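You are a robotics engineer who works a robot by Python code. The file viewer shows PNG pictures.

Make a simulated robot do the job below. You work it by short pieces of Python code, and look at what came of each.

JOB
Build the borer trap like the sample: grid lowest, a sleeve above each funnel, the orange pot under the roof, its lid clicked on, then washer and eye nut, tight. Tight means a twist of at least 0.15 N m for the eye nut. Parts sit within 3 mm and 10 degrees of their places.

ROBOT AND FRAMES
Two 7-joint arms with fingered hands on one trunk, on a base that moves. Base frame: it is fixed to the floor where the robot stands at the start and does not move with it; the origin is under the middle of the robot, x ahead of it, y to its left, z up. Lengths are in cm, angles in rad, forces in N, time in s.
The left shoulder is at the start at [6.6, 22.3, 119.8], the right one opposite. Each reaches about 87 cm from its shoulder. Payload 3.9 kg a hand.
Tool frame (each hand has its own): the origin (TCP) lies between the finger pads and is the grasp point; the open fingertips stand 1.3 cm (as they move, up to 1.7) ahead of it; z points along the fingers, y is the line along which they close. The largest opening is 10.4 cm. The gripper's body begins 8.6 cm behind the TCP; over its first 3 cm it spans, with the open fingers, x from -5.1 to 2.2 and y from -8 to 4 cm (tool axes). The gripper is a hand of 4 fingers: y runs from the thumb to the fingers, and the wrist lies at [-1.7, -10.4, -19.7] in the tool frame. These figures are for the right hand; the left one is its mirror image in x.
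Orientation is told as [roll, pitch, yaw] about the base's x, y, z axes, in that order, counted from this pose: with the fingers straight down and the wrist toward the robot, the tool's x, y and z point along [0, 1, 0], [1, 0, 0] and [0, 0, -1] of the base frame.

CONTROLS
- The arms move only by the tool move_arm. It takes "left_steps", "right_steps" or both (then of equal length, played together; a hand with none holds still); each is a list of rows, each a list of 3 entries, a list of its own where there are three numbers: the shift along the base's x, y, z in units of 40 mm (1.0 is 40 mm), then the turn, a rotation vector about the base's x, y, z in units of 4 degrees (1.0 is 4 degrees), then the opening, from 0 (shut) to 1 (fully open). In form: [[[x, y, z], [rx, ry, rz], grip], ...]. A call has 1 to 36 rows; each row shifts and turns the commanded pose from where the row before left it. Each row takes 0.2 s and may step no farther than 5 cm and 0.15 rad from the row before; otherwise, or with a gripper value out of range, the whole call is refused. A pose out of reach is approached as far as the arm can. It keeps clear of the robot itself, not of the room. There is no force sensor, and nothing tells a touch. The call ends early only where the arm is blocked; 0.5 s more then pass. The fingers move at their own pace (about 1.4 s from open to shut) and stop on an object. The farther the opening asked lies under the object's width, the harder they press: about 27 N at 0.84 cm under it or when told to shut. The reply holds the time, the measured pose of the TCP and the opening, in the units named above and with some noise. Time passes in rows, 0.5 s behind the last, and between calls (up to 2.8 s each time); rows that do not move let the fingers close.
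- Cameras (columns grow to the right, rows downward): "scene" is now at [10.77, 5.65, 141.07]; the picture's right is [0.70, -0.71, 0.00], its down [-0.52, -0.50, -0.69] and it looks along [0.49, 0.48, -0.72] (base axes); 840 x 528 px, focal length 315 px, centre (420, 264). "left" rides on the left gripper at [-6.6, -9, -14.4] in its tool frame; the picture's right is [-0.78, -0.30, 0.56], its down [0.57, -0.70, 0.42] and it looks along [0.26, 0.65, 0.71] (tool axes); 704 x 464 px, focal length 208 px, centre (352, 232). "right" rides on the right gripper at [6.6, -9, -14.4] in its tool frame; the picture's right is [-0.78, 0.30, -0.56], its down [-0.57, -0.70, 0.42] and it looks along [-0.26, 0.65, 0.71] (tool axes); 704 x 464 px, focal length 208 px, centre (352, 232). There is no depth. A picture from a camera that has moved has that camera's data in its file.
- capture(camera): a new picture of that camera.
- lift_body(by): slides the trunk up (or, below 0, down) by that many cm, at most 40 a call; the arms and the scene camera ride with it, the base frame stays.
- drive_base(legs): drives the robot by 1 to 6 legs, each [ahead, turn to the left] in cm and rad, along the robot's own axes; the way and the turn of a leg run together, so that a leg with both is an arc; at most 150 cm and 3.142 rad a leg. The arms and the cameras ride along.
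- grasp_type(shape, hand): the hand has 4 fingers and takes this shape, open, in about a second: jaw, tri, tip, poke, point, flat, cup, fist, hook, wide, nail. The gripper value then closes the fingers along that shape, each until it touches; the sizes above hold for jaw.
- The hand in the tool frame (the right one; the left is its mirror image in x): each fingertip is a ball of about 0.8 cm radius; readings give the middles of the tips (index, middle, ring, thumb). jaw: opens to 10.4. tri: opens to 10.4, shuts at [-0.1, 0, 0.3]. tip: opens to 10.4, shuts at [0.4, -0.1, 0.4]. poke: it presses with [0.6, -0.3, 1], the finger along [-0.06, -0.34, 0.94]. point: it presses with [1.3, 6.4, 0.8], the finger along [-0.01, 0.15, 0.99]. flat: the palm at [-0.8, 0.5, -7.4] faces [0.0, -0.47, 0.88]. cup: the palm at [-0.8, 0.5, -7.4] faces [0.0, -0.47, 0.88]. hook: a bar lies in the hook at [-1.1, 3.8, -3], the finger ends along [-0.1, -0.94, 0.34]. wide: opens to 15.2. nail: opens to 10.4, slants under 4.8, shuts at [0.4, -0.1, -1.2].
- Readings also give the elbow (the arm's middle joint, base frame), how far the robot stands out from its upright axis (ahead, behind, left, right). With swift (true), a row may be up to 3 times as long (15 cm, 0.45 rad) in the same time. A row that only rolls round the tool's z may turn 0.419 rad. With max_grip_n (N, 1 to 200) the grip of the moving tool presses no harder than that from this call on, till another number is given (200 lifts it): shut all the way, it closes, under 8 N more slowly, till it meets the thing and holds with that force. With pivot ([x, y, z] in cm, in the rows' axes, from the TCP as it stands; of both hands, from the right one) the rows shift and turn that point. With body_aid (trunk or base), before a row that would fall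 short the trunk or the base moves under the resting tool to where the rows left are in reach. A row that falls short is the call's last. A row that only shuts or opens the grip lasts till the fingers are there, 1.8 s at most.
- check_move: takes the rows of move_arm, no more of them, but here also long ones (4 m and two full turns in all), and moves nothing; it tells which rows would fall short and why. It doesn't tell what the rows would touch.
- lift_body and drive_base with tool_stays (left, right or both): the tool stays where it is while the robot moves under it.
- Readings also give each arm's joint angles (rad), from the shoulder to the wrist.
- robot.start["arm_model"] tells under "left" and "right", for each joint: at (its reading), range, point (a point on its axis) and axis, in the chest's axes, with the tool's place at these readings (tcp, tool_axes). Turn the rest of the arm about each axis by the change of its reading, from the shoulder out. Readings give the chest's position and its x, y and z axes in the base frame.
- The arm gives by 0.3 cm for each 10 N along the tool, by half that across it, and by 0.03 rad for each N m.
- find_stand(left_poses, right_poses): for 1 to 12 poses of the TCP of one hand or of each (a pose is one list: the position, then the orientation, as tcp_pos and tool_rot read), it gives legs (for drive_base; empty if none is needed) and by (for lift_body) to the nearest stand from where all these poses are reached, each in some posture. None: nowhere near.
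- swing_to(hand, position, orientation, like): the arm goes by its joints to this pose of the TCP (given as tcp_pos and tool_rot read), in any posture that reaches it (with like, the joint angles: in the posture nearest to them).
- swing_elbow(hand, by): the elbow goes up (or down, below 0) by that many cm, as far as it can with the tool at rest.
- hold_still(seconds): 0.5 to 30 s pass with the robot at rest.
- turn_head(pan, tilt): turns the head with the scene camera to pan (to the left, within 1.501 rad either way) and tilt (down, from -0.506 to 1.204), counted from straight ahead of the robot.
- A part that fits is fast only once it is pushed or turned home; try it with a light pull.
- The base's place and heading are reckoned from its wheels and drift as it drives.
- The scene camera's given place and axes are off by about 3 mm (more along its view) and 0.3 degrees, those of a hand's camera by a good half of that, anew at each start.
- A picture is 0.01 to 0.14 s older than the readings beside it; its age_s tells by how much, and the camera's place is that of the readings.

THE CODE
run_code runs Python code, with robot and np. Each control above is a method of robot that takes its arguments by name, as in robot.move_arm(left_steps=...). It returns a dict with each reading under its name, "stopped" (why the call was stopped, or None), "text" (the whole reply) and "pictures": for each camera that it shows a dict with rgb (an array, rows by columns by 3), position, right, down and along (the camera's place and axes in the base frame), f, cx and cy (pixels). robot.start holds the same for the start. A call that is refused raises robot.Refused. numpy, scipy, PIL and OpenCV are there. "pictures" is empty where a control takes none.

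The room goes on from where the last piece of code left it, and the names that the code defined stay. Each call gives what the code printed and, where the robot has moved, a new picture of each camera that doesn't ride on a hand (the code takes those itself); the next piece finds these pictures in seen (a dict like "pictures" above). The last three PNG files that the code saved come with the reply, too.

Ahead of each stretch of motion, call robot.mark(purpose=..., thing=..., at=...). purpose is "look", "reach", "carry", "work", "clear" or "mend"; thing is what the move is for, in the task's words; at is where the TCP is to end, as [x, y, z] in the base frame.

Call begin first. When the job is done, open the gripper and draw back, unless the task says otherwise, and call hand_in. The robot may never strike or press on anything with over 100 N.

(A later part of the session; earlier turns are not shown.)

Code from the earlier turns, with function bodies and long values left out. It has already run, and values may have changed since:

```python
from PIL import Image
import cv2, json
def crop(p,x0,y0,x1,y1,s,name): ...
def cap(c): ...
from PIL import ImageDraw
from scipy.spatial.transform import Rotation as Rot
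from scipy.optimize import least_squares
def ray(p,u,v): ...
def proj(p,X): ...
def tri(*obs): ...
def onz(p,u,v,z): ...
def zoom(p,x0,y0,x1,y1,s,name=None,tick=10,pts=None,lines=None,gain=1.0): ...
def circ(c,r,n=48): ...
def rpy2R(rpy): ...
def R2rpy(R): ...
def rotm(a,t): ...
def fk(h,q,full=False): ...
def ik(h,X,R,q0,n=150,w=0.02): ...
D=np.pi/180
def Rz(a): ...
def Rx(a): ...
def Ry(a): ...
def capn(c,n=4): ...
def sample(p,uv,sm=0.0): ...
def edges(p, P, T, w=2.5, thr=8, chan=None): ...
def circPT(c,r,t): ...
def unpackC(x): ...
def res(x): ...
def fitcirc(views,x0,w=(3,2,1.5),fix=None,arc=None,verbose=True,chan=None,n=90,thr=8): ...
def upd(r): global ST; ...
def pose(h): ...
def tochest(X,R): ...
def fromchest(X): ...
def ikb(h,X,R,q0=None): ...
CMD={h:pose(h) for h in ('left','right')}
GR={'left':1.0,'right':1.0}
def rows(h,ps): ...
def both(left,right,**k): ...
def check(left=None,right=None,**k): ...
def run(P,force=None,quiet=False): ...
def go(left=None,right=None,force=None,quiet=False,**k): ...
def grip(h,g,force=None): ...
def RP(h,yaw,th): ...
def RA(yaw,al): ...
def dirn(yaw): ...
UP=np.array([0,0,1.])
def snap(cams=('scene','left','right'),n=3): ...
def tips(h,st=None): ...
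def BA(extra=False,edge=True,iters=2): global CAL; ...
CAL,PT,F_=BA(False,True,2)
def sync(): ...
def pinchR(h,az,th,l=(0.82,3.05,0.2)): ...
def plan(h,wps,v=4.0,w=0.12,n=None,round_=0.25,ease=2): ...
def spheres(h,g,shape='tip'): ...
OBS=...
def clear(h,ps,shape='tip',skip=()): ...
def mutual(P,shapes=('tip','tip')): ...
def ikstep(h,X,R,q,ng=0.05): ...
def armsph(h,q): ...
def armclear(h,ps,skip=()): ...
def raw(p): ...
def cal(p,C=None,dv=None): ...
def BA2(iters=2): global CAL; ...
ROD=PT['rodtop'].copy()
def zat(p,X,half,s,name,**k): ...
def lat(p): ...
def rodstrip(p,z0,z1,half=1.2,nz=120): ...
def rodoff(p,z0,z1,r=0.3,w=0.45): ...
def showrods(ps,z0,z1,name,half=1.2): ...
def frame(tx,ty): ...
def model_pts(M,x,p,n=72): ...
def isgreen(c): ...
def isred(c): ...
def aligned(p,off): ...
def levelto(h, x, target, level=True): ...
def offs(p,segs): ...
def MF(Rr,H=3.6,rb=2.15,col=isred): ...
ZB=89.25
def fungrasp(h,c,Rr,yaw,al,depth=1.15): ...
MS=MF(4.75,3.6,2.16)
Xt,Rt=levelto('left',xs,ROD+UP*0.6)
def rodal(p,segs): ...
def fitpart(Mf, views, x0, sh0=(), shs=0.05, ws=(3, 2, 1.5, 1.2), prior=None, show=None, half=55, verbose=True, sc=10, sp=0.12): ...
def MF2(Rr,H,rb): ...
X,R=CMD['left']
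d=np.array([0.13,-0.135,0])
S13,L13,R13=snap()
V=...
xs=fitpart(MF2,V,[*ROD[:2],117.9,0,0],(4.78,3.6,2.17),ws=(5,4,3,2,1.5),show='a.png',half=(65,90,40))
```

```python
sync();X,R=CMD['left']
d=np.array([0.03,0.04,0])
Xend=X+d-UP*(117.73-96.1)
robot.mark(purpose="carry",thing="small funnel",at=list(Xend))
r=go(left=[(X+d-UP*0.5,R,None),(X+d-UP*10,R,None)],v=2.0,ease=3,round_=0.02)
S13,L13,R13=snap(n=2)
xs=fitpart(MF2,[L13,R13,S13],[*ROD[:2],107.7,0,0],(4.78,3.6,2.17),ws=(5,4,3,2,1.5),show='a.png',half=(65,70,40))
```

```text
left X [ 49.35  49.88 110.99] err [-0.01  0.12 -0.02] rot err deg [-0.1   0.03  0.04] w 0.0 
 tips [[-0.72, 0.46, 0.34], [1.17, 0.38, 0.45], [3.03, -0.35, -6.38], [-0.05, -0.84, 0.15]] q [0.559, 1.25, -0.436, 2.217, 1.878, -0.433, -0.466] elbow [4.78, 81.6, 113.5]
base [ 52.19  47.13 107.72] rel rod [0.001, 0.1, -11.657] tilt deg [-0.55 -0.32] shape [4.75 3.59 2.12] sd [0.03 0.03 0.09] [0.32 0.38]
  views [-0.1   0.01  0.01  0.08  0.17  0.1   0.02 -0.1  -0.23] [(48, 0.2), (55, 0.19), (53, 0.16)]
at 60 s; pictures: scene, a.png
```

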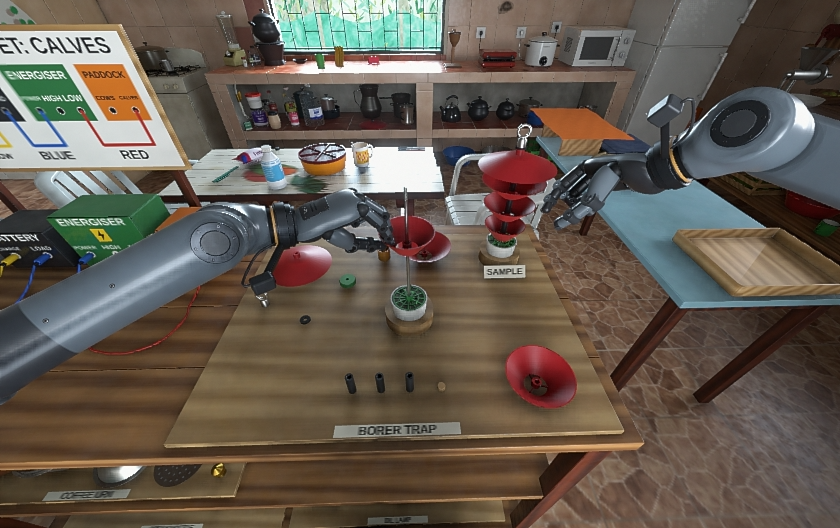

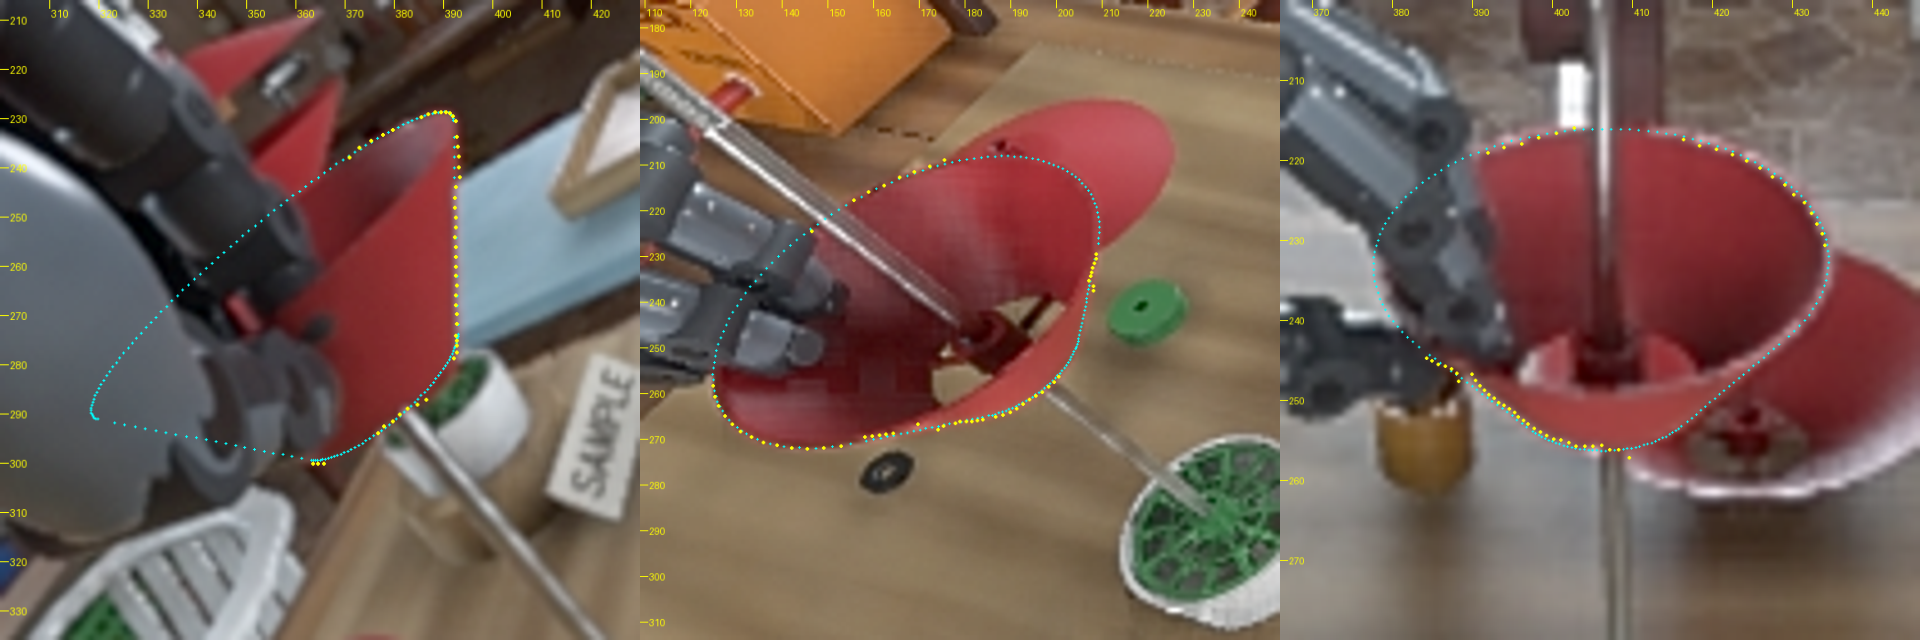

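```python
sync();X,R=CMD['left']
d=np.array([0.0,-0.05,0]);X1=X+d-UP*(107.72-96.05)
P=both([(X1,R,None)],None,v=2.0,ease=3);armclear('left',P['left'])
r=run(P,quiet=True)
robot.mark(purpose="clear",thing="small funnel",at=[38,56,103])
grip('left',0.17)
sync();X,R=CMD['left']
OBS['f1']=(ROD[0],ROD[1],4.8,96,99.5)
wl=[(X-R[:,2]*4.5,R,None),([39,55.5,103],pinchR('left',-50,20)@Rx(0),None)]
P=both(wl,None);clear('left',P['left'],'tri');armclear('left',P['left'])
r=run(P)
for az in (-25,-40,-55):
    print(az,ikb('left',PT['sl1']-UP*0.7,pinchR('left',az,36)),ikb('left',ROD+UP*5,pinchR('left',az,36))[:3])
S14,L14,R14=snap()
xs=fitpart(MF2,[L14,R14,S14],[*ROD[:2],95.9,0,0],(4.78,3.6,2.17),ws=(3,2,1.5),show='a.png',half=(65,50,35))
```

```text
left arm clearance {} q [ 0.36  1.07 -0.49  2.12  1.87 -0.44 -0.78] margin 0.3 elbow [  3.61  78.98 106.66]
left X [49.28 49.7  99.42] err [-0.07 -0.13  0.1 ] rot err deg [0.04 0.04 0.  ] w 1.92 
 tips [[-0.82, 1.7, 0.43], [1.08, 1.64, 0.34], [2.92, -0.68, -5.52], [0.02, -1.77, 0.3]] q [0.37, 1.066, -0.499, 2.117, 1.874, -0.428, -0.791] elbow [3.53, 78.9, 106.93]
left clearance {'f1': (0.2, 0.0, 7.0), 'rod': (2.1, 0.0, 19.0), 'cup': (3.3, 0.0, 7.0)}
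left arm clearance {} q [ 0.66  1.58 -0.59  2.39  1.68 -0.85  0.49] margin 0.12 elbow [  0.76  82.22 122.26]
left X [ 39.09  55.38 102.99] err [ 0.09 -0.12 -0.01] rot err deg [-0.19 -0.07  0.01] w 1.93 
 tips [[-0.82, 1.7, 0.43], [1.08, 1.72, 0.35], [2.99, -0.69, -5.39], [0.02, -1.77, 0.3]] q [0.665, 1.587, -0.607, 2.388, 1.681, -0.841, 0.492] elbow [0.94, 82.35, 122.55]
-25 (array([ 0.02,  1.49, -0.53,  2.51,  0.88, -0.62,  1.24]), np.float64(3.15), np.float64(0.0), array([ -5.53,  81.44, 115.9 ])) (array([ 1.45,  1.18, -0.85,  1.94,  1.68, -1.16,  1.21]), np.float64(0.0), np.float64(0.57))
-40 (array([ 0.  ,  1.21, -0.32,  2.45,  1.31, -0.91,  0.64]), np.float64(0.0), np.float64(0.06), array([ -4.99,  79.59, 108.75])) (array([ 1.41,  1.07, -0.76,  1.78,  1.84, -1.25,  0.86]), np.float64(0.0), np.float64(0.74))
-55 (array([ 0.22,  1.26, -0.42,  2.33,  1.64, -0.97,  0.31]), np.float64(0.0), np.float64(0.19), array([ -1.2 ,  80.69, 110.64])) (array([ 1.43,  0.96, -0.73,  1.58,  1.98, -1.38,  0.54]), np.float64(0.0), np.float64(0.63))
base [52.16 46.89 96.1 ] rel rod [-0.029, -0.141, -23.277] tilt deg [ 0.7 -0.4] shape [4.67 3.62 2.2 ] sd [0.03 0.03 0.11] [0.4  0.39]
  views [-0.06  0.1   0.1   0.1   0.06 -0.03 -0.04 -0.14 -0.2 ] [(80, 0.26), (60, 0.45), (79, 0.35)]
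at 66 s; pictures: scene, a.png
```

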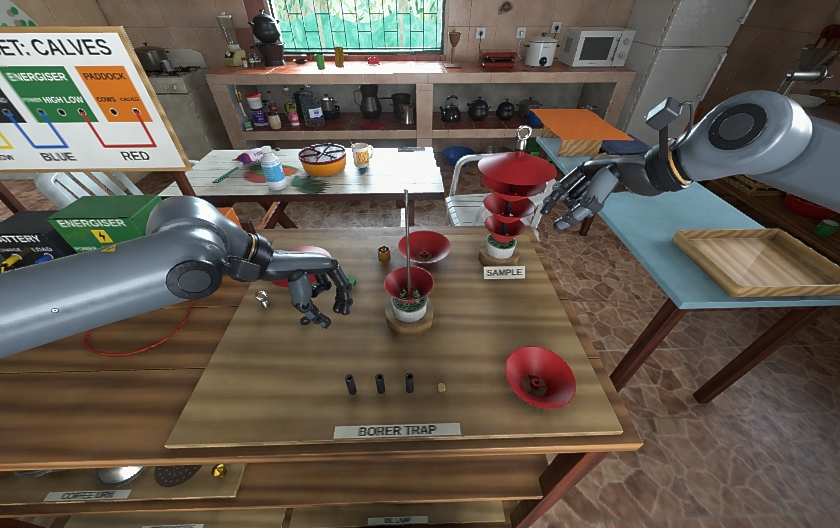

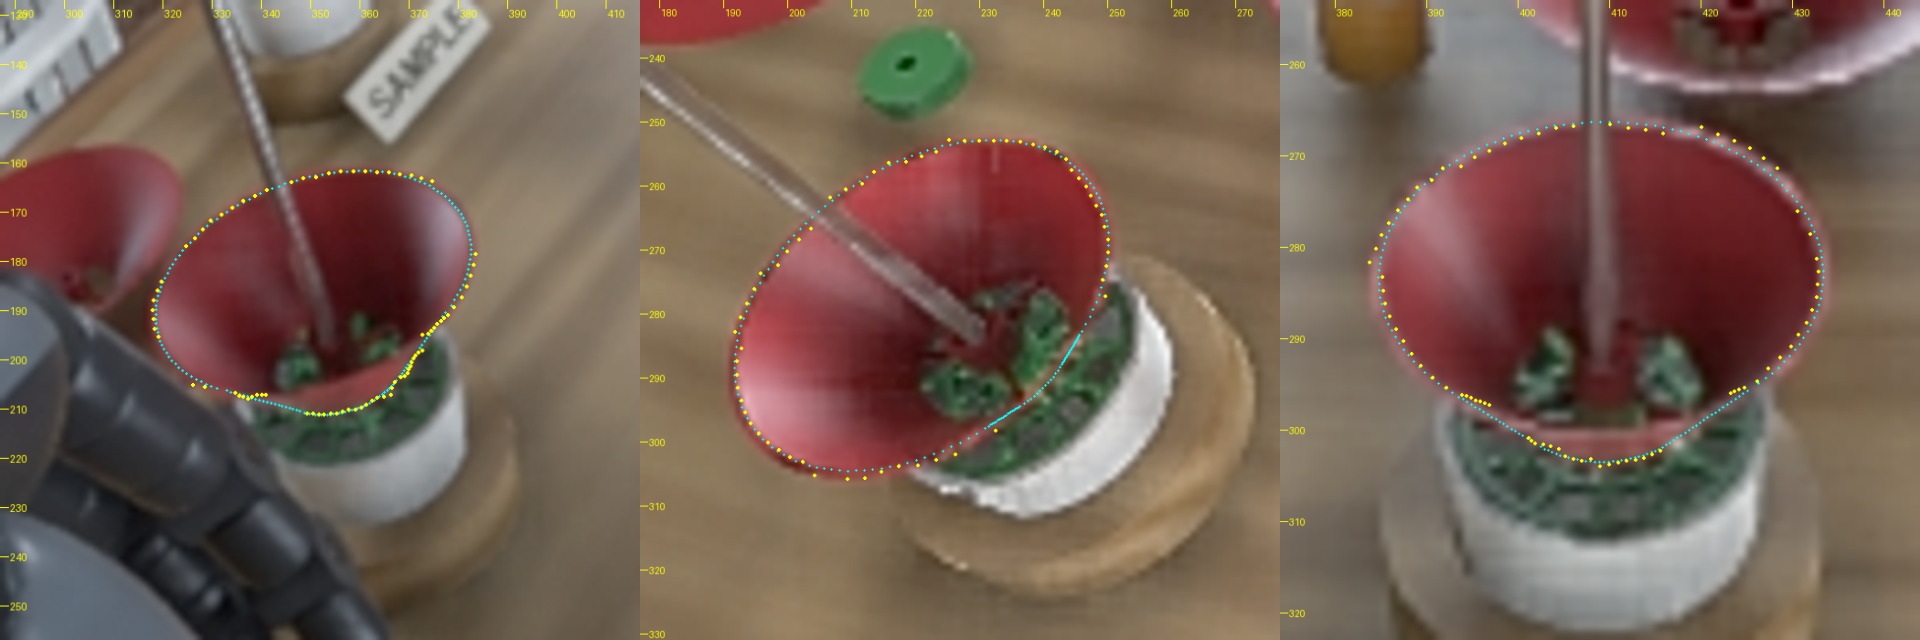

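```python
PINCH={'left':np.array([-0.40,-0.17,0.35]),'right':np.array([0.40,-0.12,0.36])}
Rs=pinchR('left',-50,36);c=PT['sl1'];Xs_=np.array([c[0],c[1],93.0])-Rs@PINCH['left']
robot.mark(purpose="reach",thing="first sleeve",at=list(Xs_))
upd(robot.grasp_type(shape="tip",hand="left"));GR['left']=1.0
sync()
lean=dirn(40)
wl=[(Xs_+UP*3.2+lean*1.2,Rs,0.24)]
P=both(wl,None,n=7);clear('left',P['left']+[(Xs_,Rs,0.24)]);armclear('left',P['left']+[(Xs_,Rs,0.24)])
r=run(P)
S15,L15,R15=snap()
zat(L15,c,60,9,'a.png',gain=1.5,pts=[c,PT['sl2'],PT['sl3']]+list(tips('left')[[0,3]]))
zat(S15,c,45,11,'b.png',gain=1.5,pts=[c,PT['sl2'],PT['sl3']]+list(tips('left')[[0,3]]))
zat(R15,c,60,9,'c.png',gain=1.5,pts=[c,PT['sl2'],PT['sl3']]+list(tips('left')[[0,3]]))
```

```text
left clearance {'sl1': (0.4, 7.0, 7.0), 'sl2': (1.9, 7.0, 0.0), 'board': (2.9, 7.0, 0.0)}
left arm clearance {} q [ 0.45  1.51 -0.71  2.37  1.72 -0.68  0.39] margin 0.13 elbow [ -0.29  82.21 118.16]
left X [34.91 53.41 96.17] err [-0.06  0.21 -0.07] rot err deg [-0.02 -0.06 -0.24] w 2.4 
 tips [[-0.82, 1.73, 0.39], [1.05, -0.3, -4.66], [2.99, -0.69, -5.39], [0.0, -2.05, 0.19]] q [0.508, 1.564, -0.674, 2.36, 1.866, -0.719, 0.34] elbow [-0.19, 82.4, 120.0]
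at 69 s; pictures: scene, a.png, b.png, c.png
```

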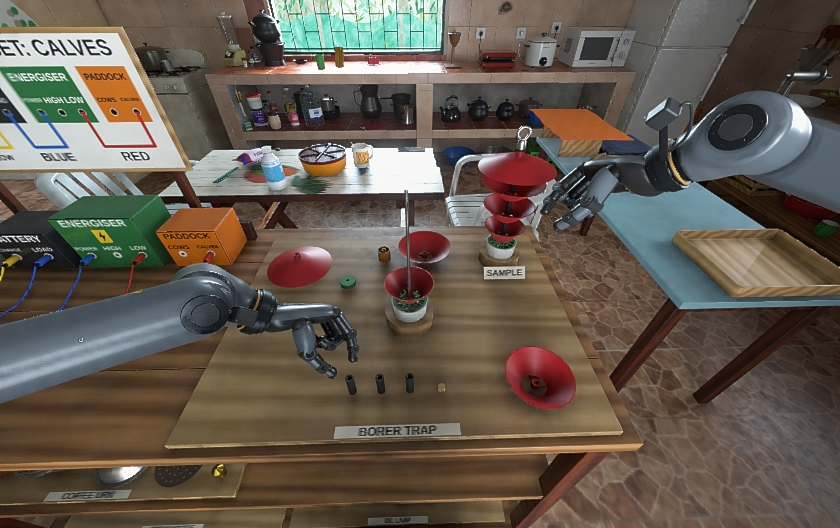

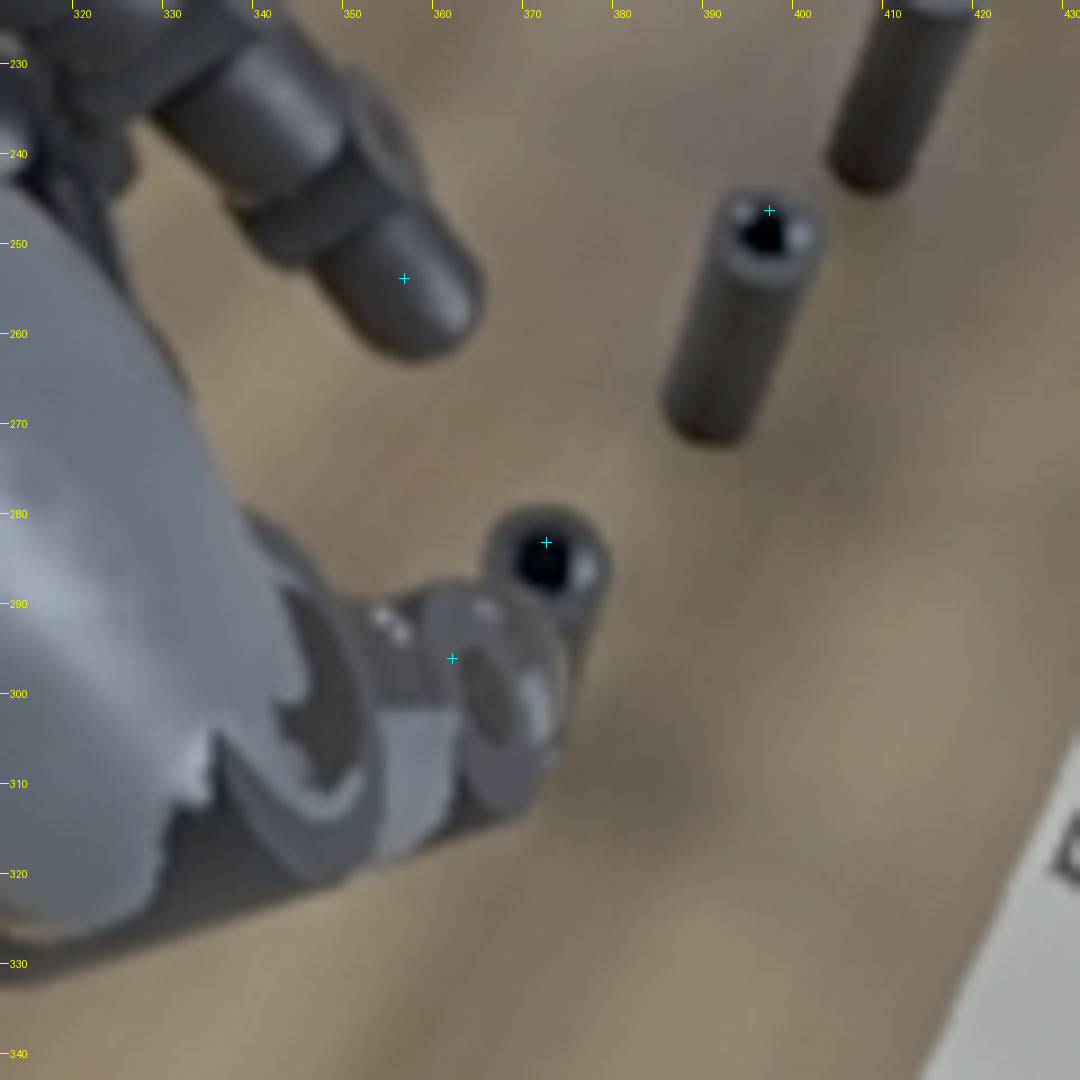

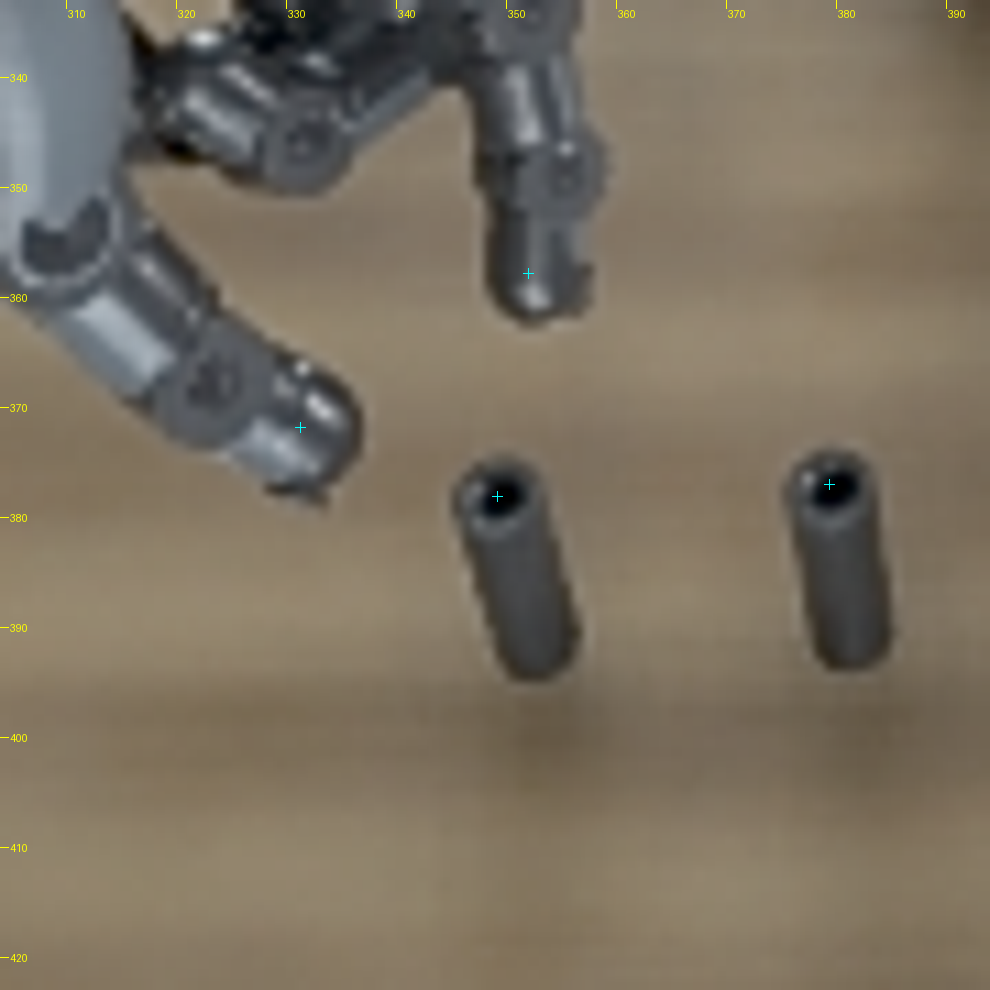

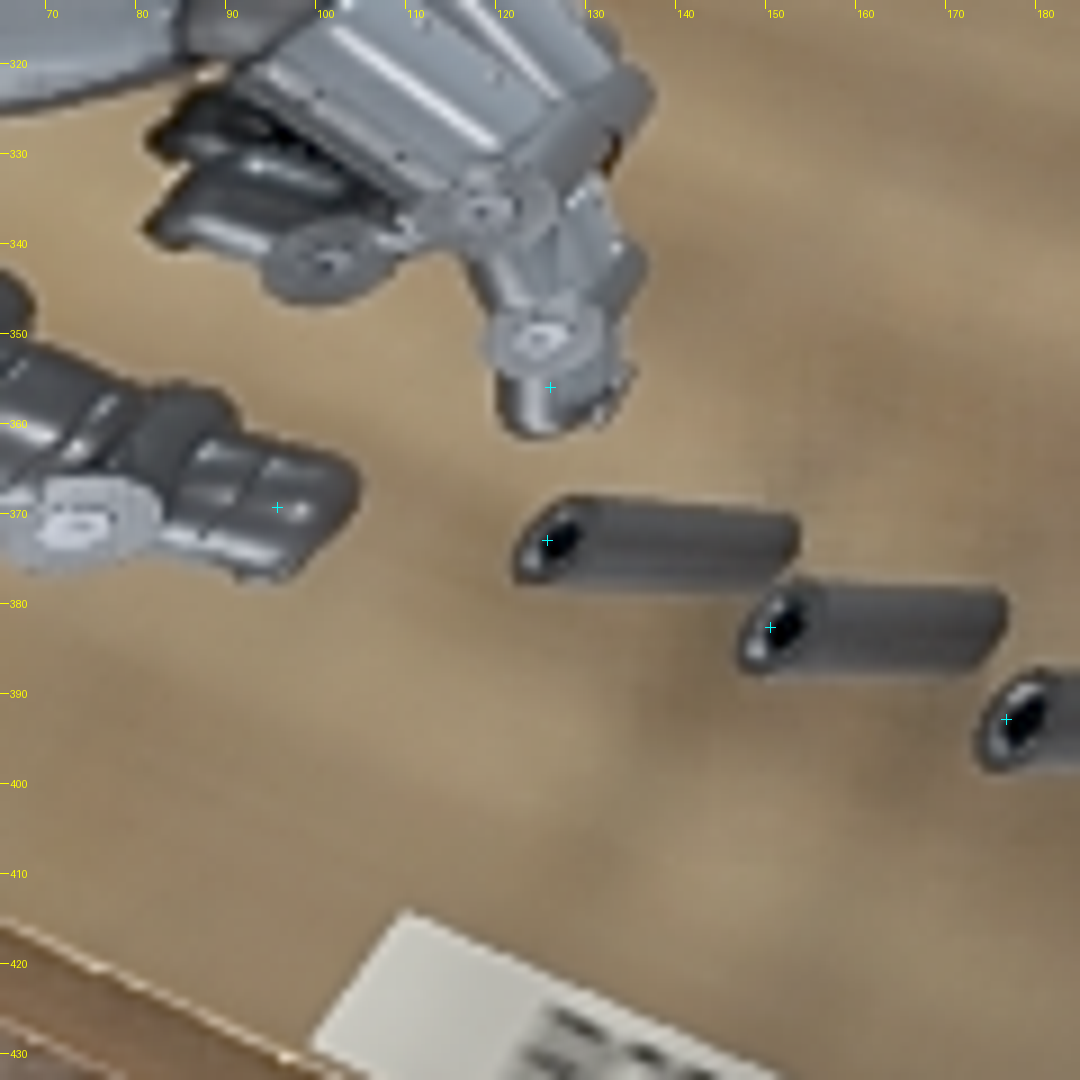

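```python
c,e=tri((L15,372.6,285.7),(S15,349.5,378.1),(R15,126.6,373.2));print(c,e)
c2,e=tri((L15,397.3,249.2),(S15,379.7,377.3),(R15,151.8,382.6));print(c2,e)
cL=onz(L15,372.6,285.7,c[2]);print(cL)
PT['sl1']=c;PT['sl2']=c2
sync()
Xs_=np.array([(c[0]+cL[0])/2,(c[1]+cL[1])/2,c[2]-0.8])-Rs@PINCH['left']
go(left=[(Xs_+UP*1.5+lean*0.2,Rs,None),(Xs_,Rs,None)],v=1.3)
L16,=snap(('left',),2)
zat(L16,c,40,12,'a.png',gain=1.5,pts=list(tips('left')[[0,3]]))
```

```text
[33.92 51.83 93.46] [array([-0.3, -1.1]), array([-0.4,  0.6]), array([ 0.1, -0.1])]
[35.42 47.06 93.45] [array([-0.5, -1.1]), array([-0.4,  0.7]), array([0.1, 0.1])]
[33.82 51.88 93.46]
left X [34.23 52.29 92.76] err [ 0.01 -0.    0.05] rot err deg [-0.01  0.12  0.39] w 2.4 
 tips [[-0.8, 1.94, 0.4], [1.05, -0.3, -4.66], [2.99, -0.69, -5.39], [0.03, -1.93, 0.25]] q [0.468, 1.511, -0.756, 2.372, 1.707, -0.661, 0.394] elbow [-0.41, 82.37, 118.7]
at 71 s; pictures: scene, a.png
```

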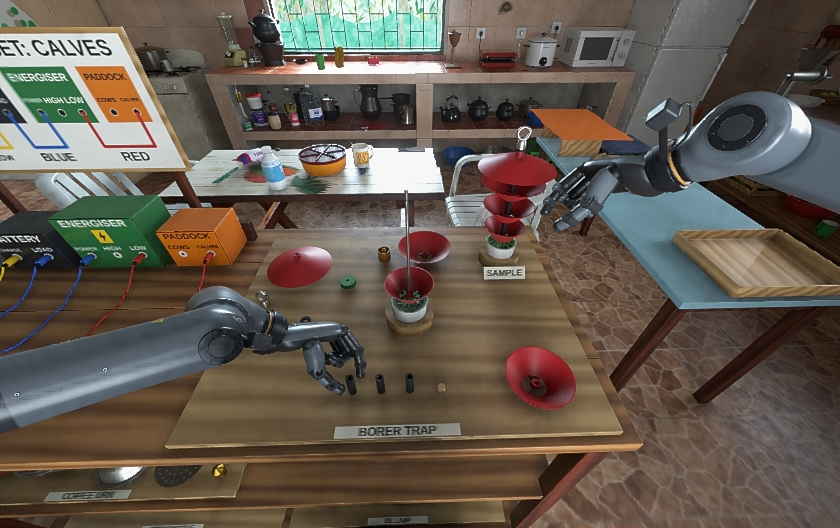

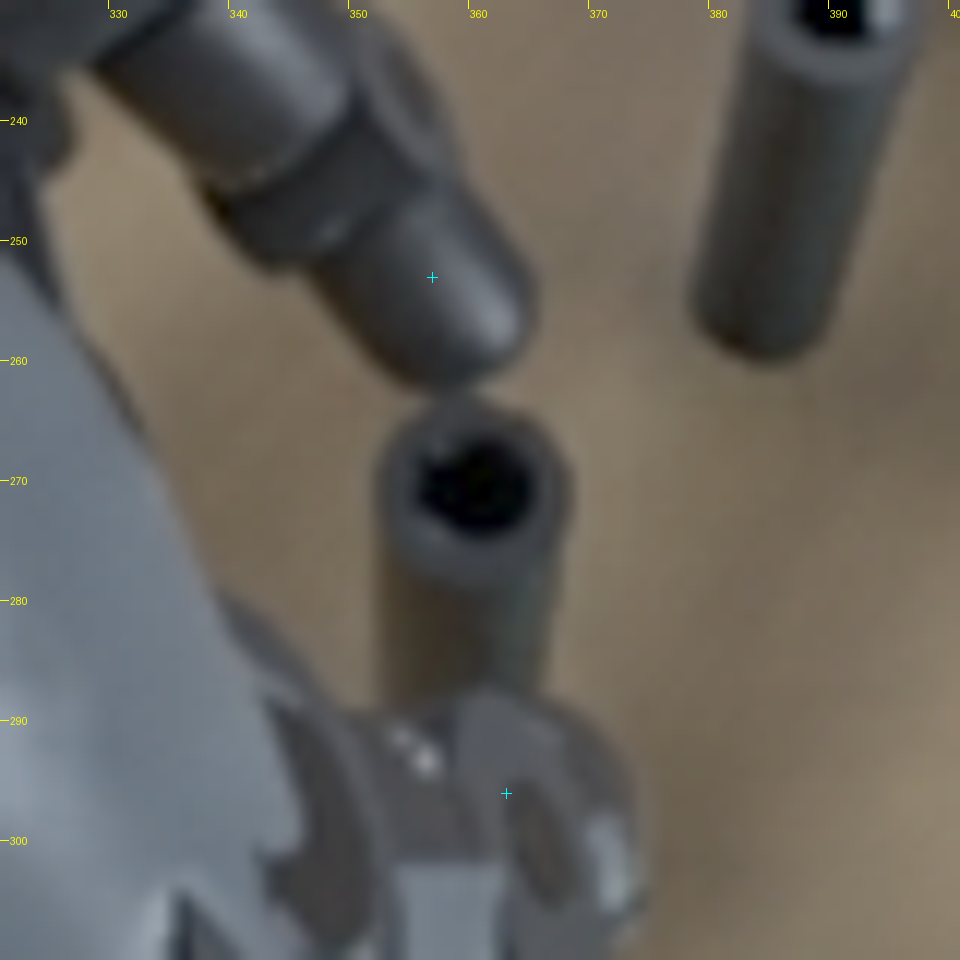

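```python
sync();grip('left',0.0,force=8)
L16,S16=snap(('left','scene'),2)
zat(L16,c,40,12,'a.png',gain=1.5);zat(S16,c,30,16,'b.png',gain=1.5)
```

```text
left X [34.22 52.28 92.78] err [-0.01 -0.01  0.02] rot err deg [0. 0. 0.] w 1.04 
 tips [[-0.86, 1.02, 0.35], [1.15, -0.3, -5.28], [3.03, -0.7, -5.97], [0.09, -1.4, 0.24]] q [0.468, 1.511, -0.756, 2.374, 1.707, -0.661, 0.394] elbow [-0.41, 82.37, 118.7]
at 72 s; pictures: scene, a.png, b.png
```

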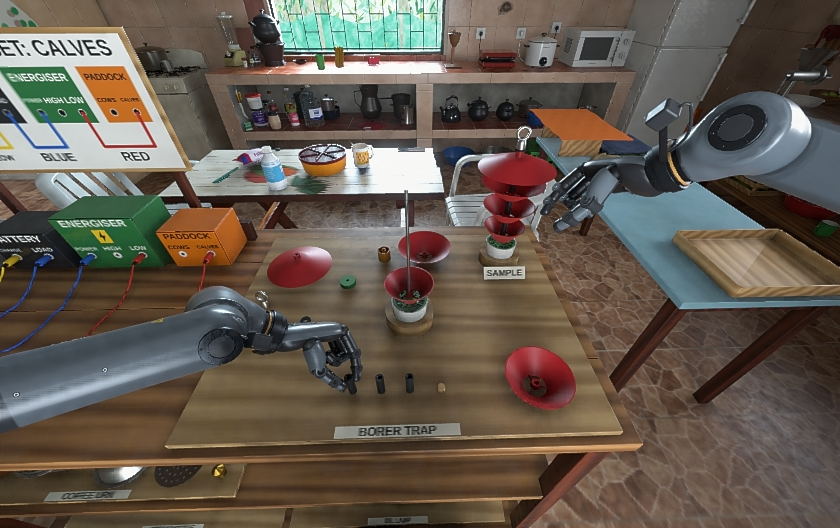

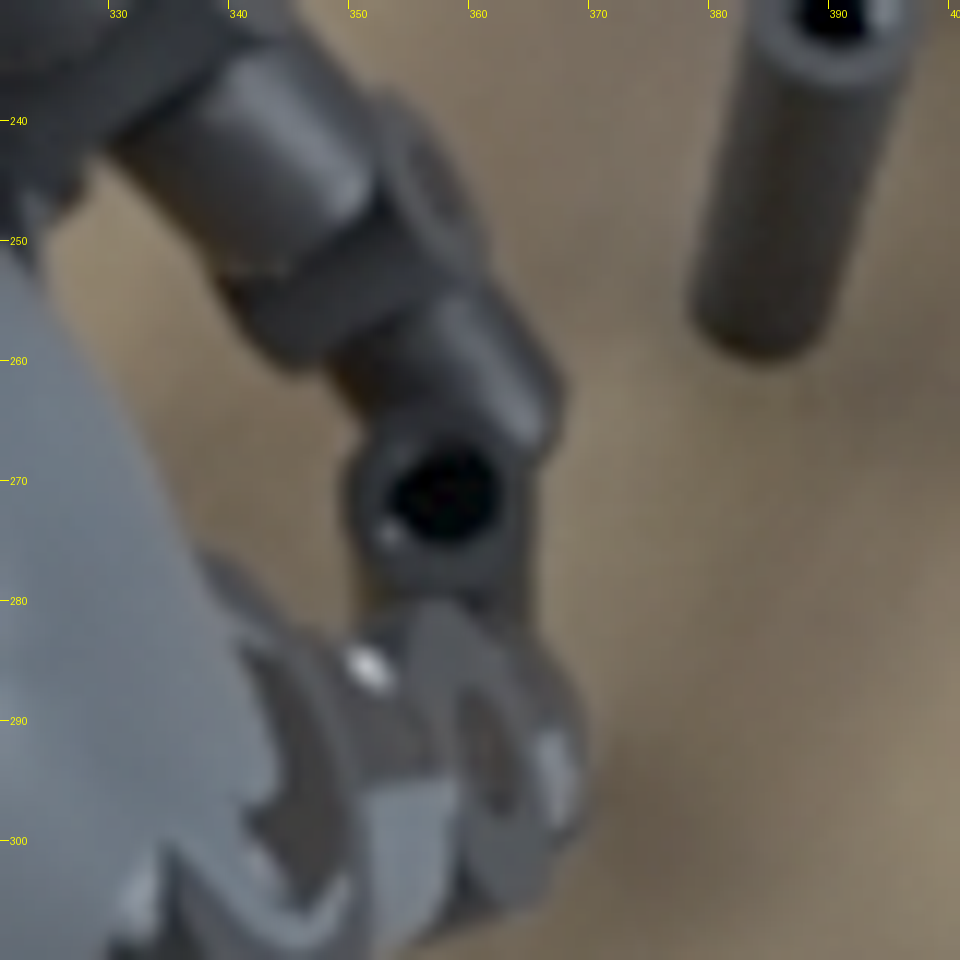

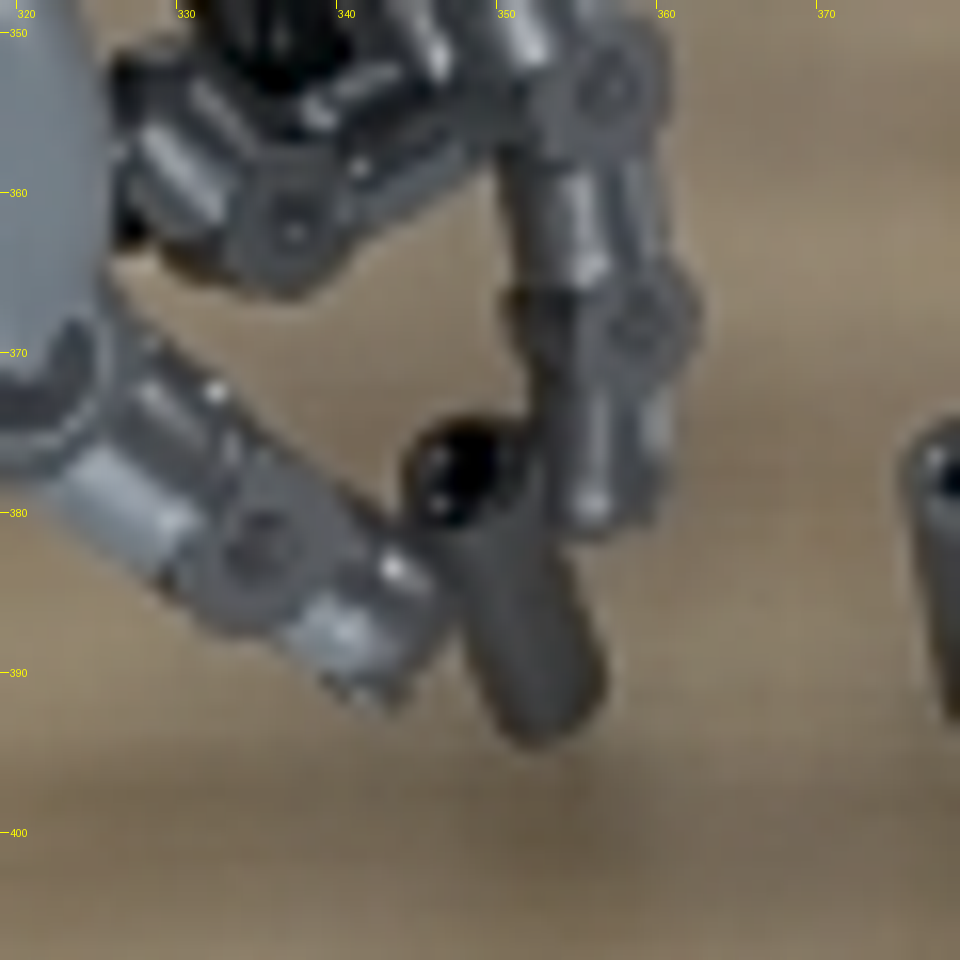

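```python
def carry_to_rod(h,base_now,Rnew,gap=1.3,lift=5,shape='tip',skip=(),v=3.8):
    sync();X,R=CMD[h];b=R.T@(np.array(base_now)-X)
    Xt=ROD+UP*gap-Rnew@b
    d=X-Xt;d[2]=0;L=np.linalg.norm(d);d/=L
    wl=[(X+UP*lift,R,None),(Xt+d*min(9,L*0.6)+UP*0.6,Rnew,None),(Xt+d*1.5+UP*0.6,Rnew,None),(Xt,Rnew,None)]
    P={h:plan(h,wl,v=v,ease=3)};clear(h,P[h],shape,skip);armclear(h,P[h],skip);mutual(P)
    return P,Xt
P,Xt=carry_to_rod('left',[c[0],c[1],ZB],pinchR('left',-40,36),skip=('sl1',))
robot.mark(purpose="carry",thing="first sleeve",at=list(Xt));del OBS['sl1']
r=run(P)
S17,L17,R17=snap()
V=[rodal(L17,((101,104),(104,108),(108,111))),rodal(R17,((107,111),(111,115),(113,116))),rodal(S17,((107,110),(110,112),(112,116)))]
showrods([L17,R17,S17],104,127,'b.png',half=2.0)
def isdark(c): return (c.max(1)<110)&(c.max(1)-c.min(1)<22)
def MSL(r,H): return {'circ':[(r,0,(0,-1),(1,0),'sil')],'line':[(r,0.15,r,2.6,24)],'mid':H/2,'excl':True,'col':isdark,'thr':4}
xs=fitpart(MSL,V,[*ROD[:2],120.7,0,0],(0.66,4.2),shs=0.02,ws=(6,4,3,2,1.5),show='a.png',half=(45,50,30))
```

```text
left clearance {'sl2': (2.5, 0.0, 0.0), 'board': (3.5, 0.0, 7.0), 'rod': (3.8, 14.0, 7.0)}
left arm clearance {} q [ 1.36  1.04 -0.7   1.77  1.8  -1.28  0.86] margin 0.1 elbow [ 18.35  76.56 124.35]
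hand to hand 22.3
left X [ 52.46  47.28 124.03] err [ 0.06 -0.24 -0.18] rot err deg [ 0.1   0.2  -0.28] w 0.94 
 tips [[-0.86, 1.02, 0.35], [1.07, -0.17, -5.76], [3.06, -0.48, -6.44], [0.07, -1.44, 0.31]] q [1.377, 1.042, -0.717, 1.759, 1.815, -1.279, 0.848] elbow [18.61, 76.44, 124.79]
left rod off [0.14 0.05 0.06]
right rod off [0.2 0.2 0.2]
scene rod off [0.24 0.14 0.14]
base [ 52.33  46.95 120.66] rel rod [0.137, -0.084, 1.285] tilt deg [-2.69  4.21] shape [0.67 4.2 ] sd [0.02 0.02 0.09] [0.71 0.75]
  views [-0.06 -0.16 -0.01  0.11  0.07  0.08 -0.05 -0.03 -0.09] [(13, 0.1), (42, 0.07), (57, 0.13)]
at 76 s; pictures: scene, b.png, a.png
```

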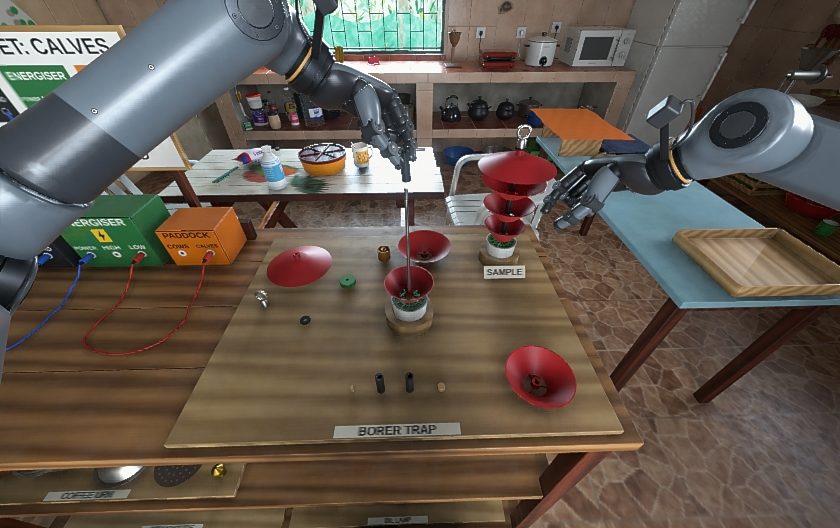

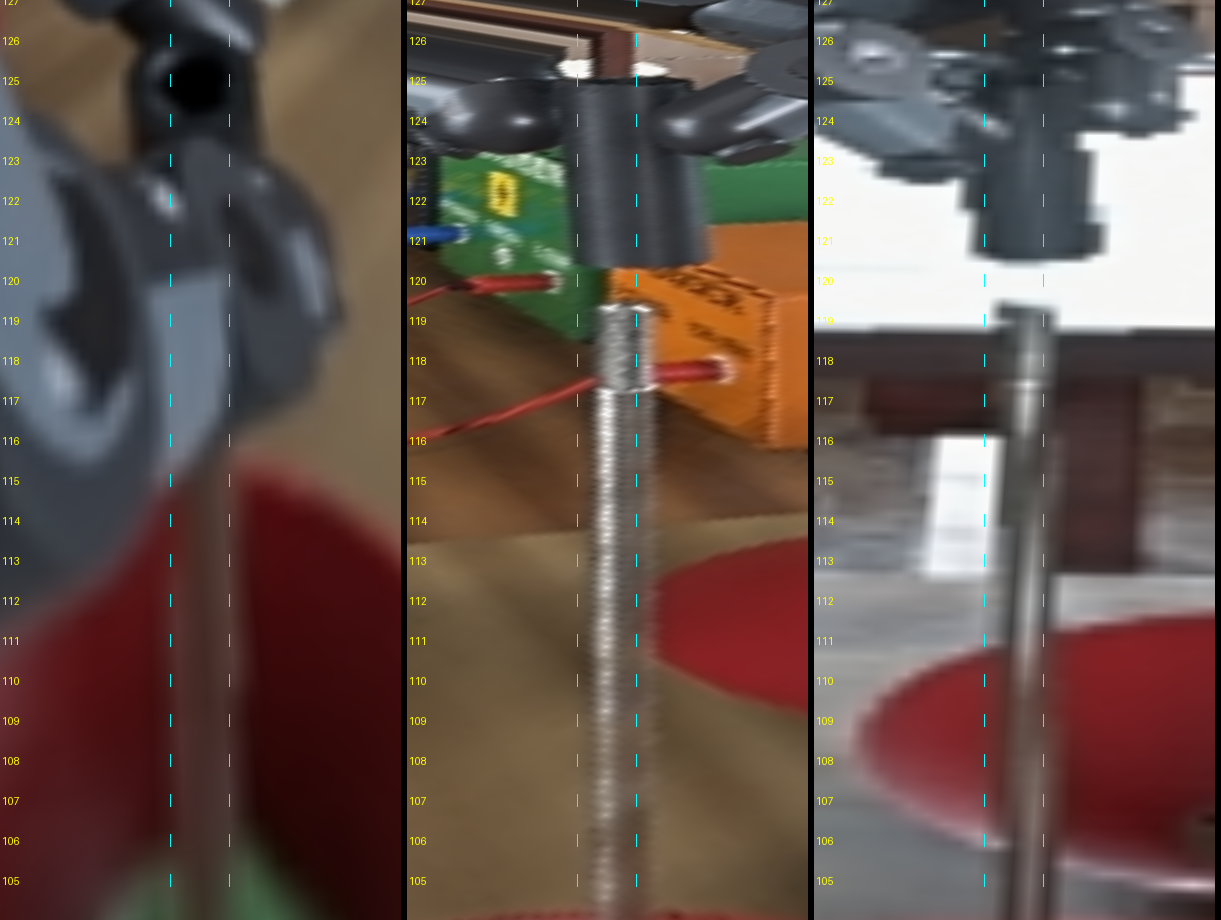

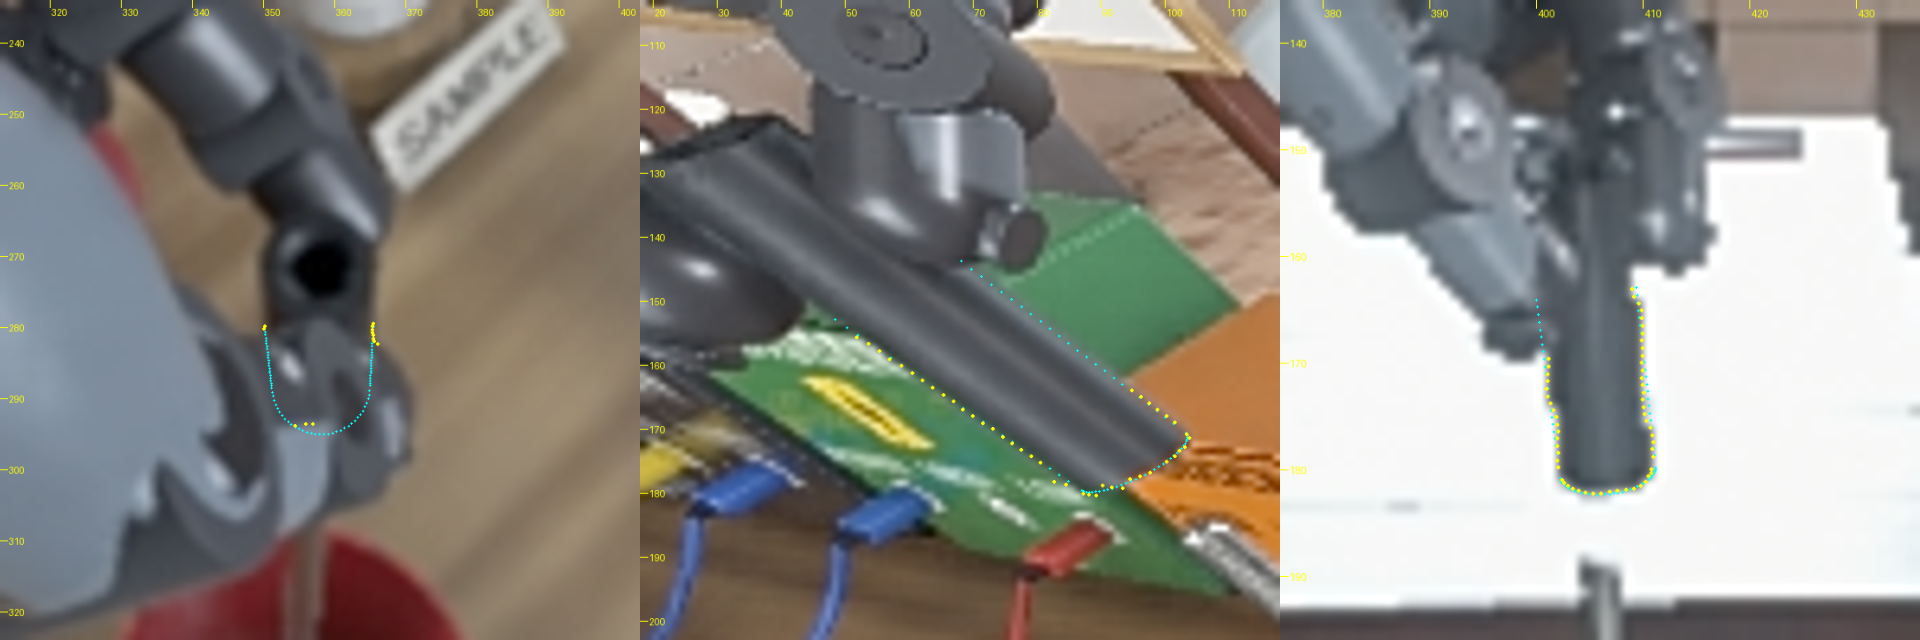

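```python
xs[3:]=np.tan(np.array([-2.7,3.8])*D)
sync();Xt,Rt=levelto('left',xs,ROD+UP*0.35)
r=go(left=[(Xt,Rt,None)],v=0.6,w=0.06,ease=1)
S17,L17,R17=snap()
V=[rodal(L17,((101,104),(104,108),(108,111))),rodal(R17,((107,111),(111,115),(113,116))),rodal(S17,((107,110),(110,112),(112,116)))]
showrods([L17,R17,S17],108,126,'b.png',half=2.0)
xs=fitpart(MSL,V,[*ROD[:2],119.75,0,0],(0.67,4.2),shs=0.02,ws=(3,2,1.5),show='a.png',half=(45,50,30))
```

```text
left X [ 52.59  47.28 123.29] err [0.11 0.14 0.19] rot err deg [-0.08 -0.41  0.09] w 0.94 
 tips [[-0.86, 1.02, 0.35], [1.07, -0.17, -5.76], [3.06, -0.48, -6.44], [0.07, -1.44, 0.31]] q [1.415, 1.018, -0.754, 1.735, 1.796, -1.34, 0.857] elbow [19.12, 75.66, 125.18]
left rod off [-0.09  0.    0.07]
right rod off [0.2 0.2 0.2]
scene rod off [0.23 0.13 0.14]
base [ 52.23  47.2  119.73] rel rod [0.036, 0.172, 0.355] tilt deg [-0.6  -1.07] shape [0.66 4.2 ] sd [0.01 0.02 0.09] [0.57 1.04]
  views [ 0.    0.02  0.01  0.06  0.05  0.11 -0.06 -0.06 -0.24] [(2, 0.88), (51, 0.1), (56, 0.11)]
at 77 s; pictures: scene, b.png, a.png
```

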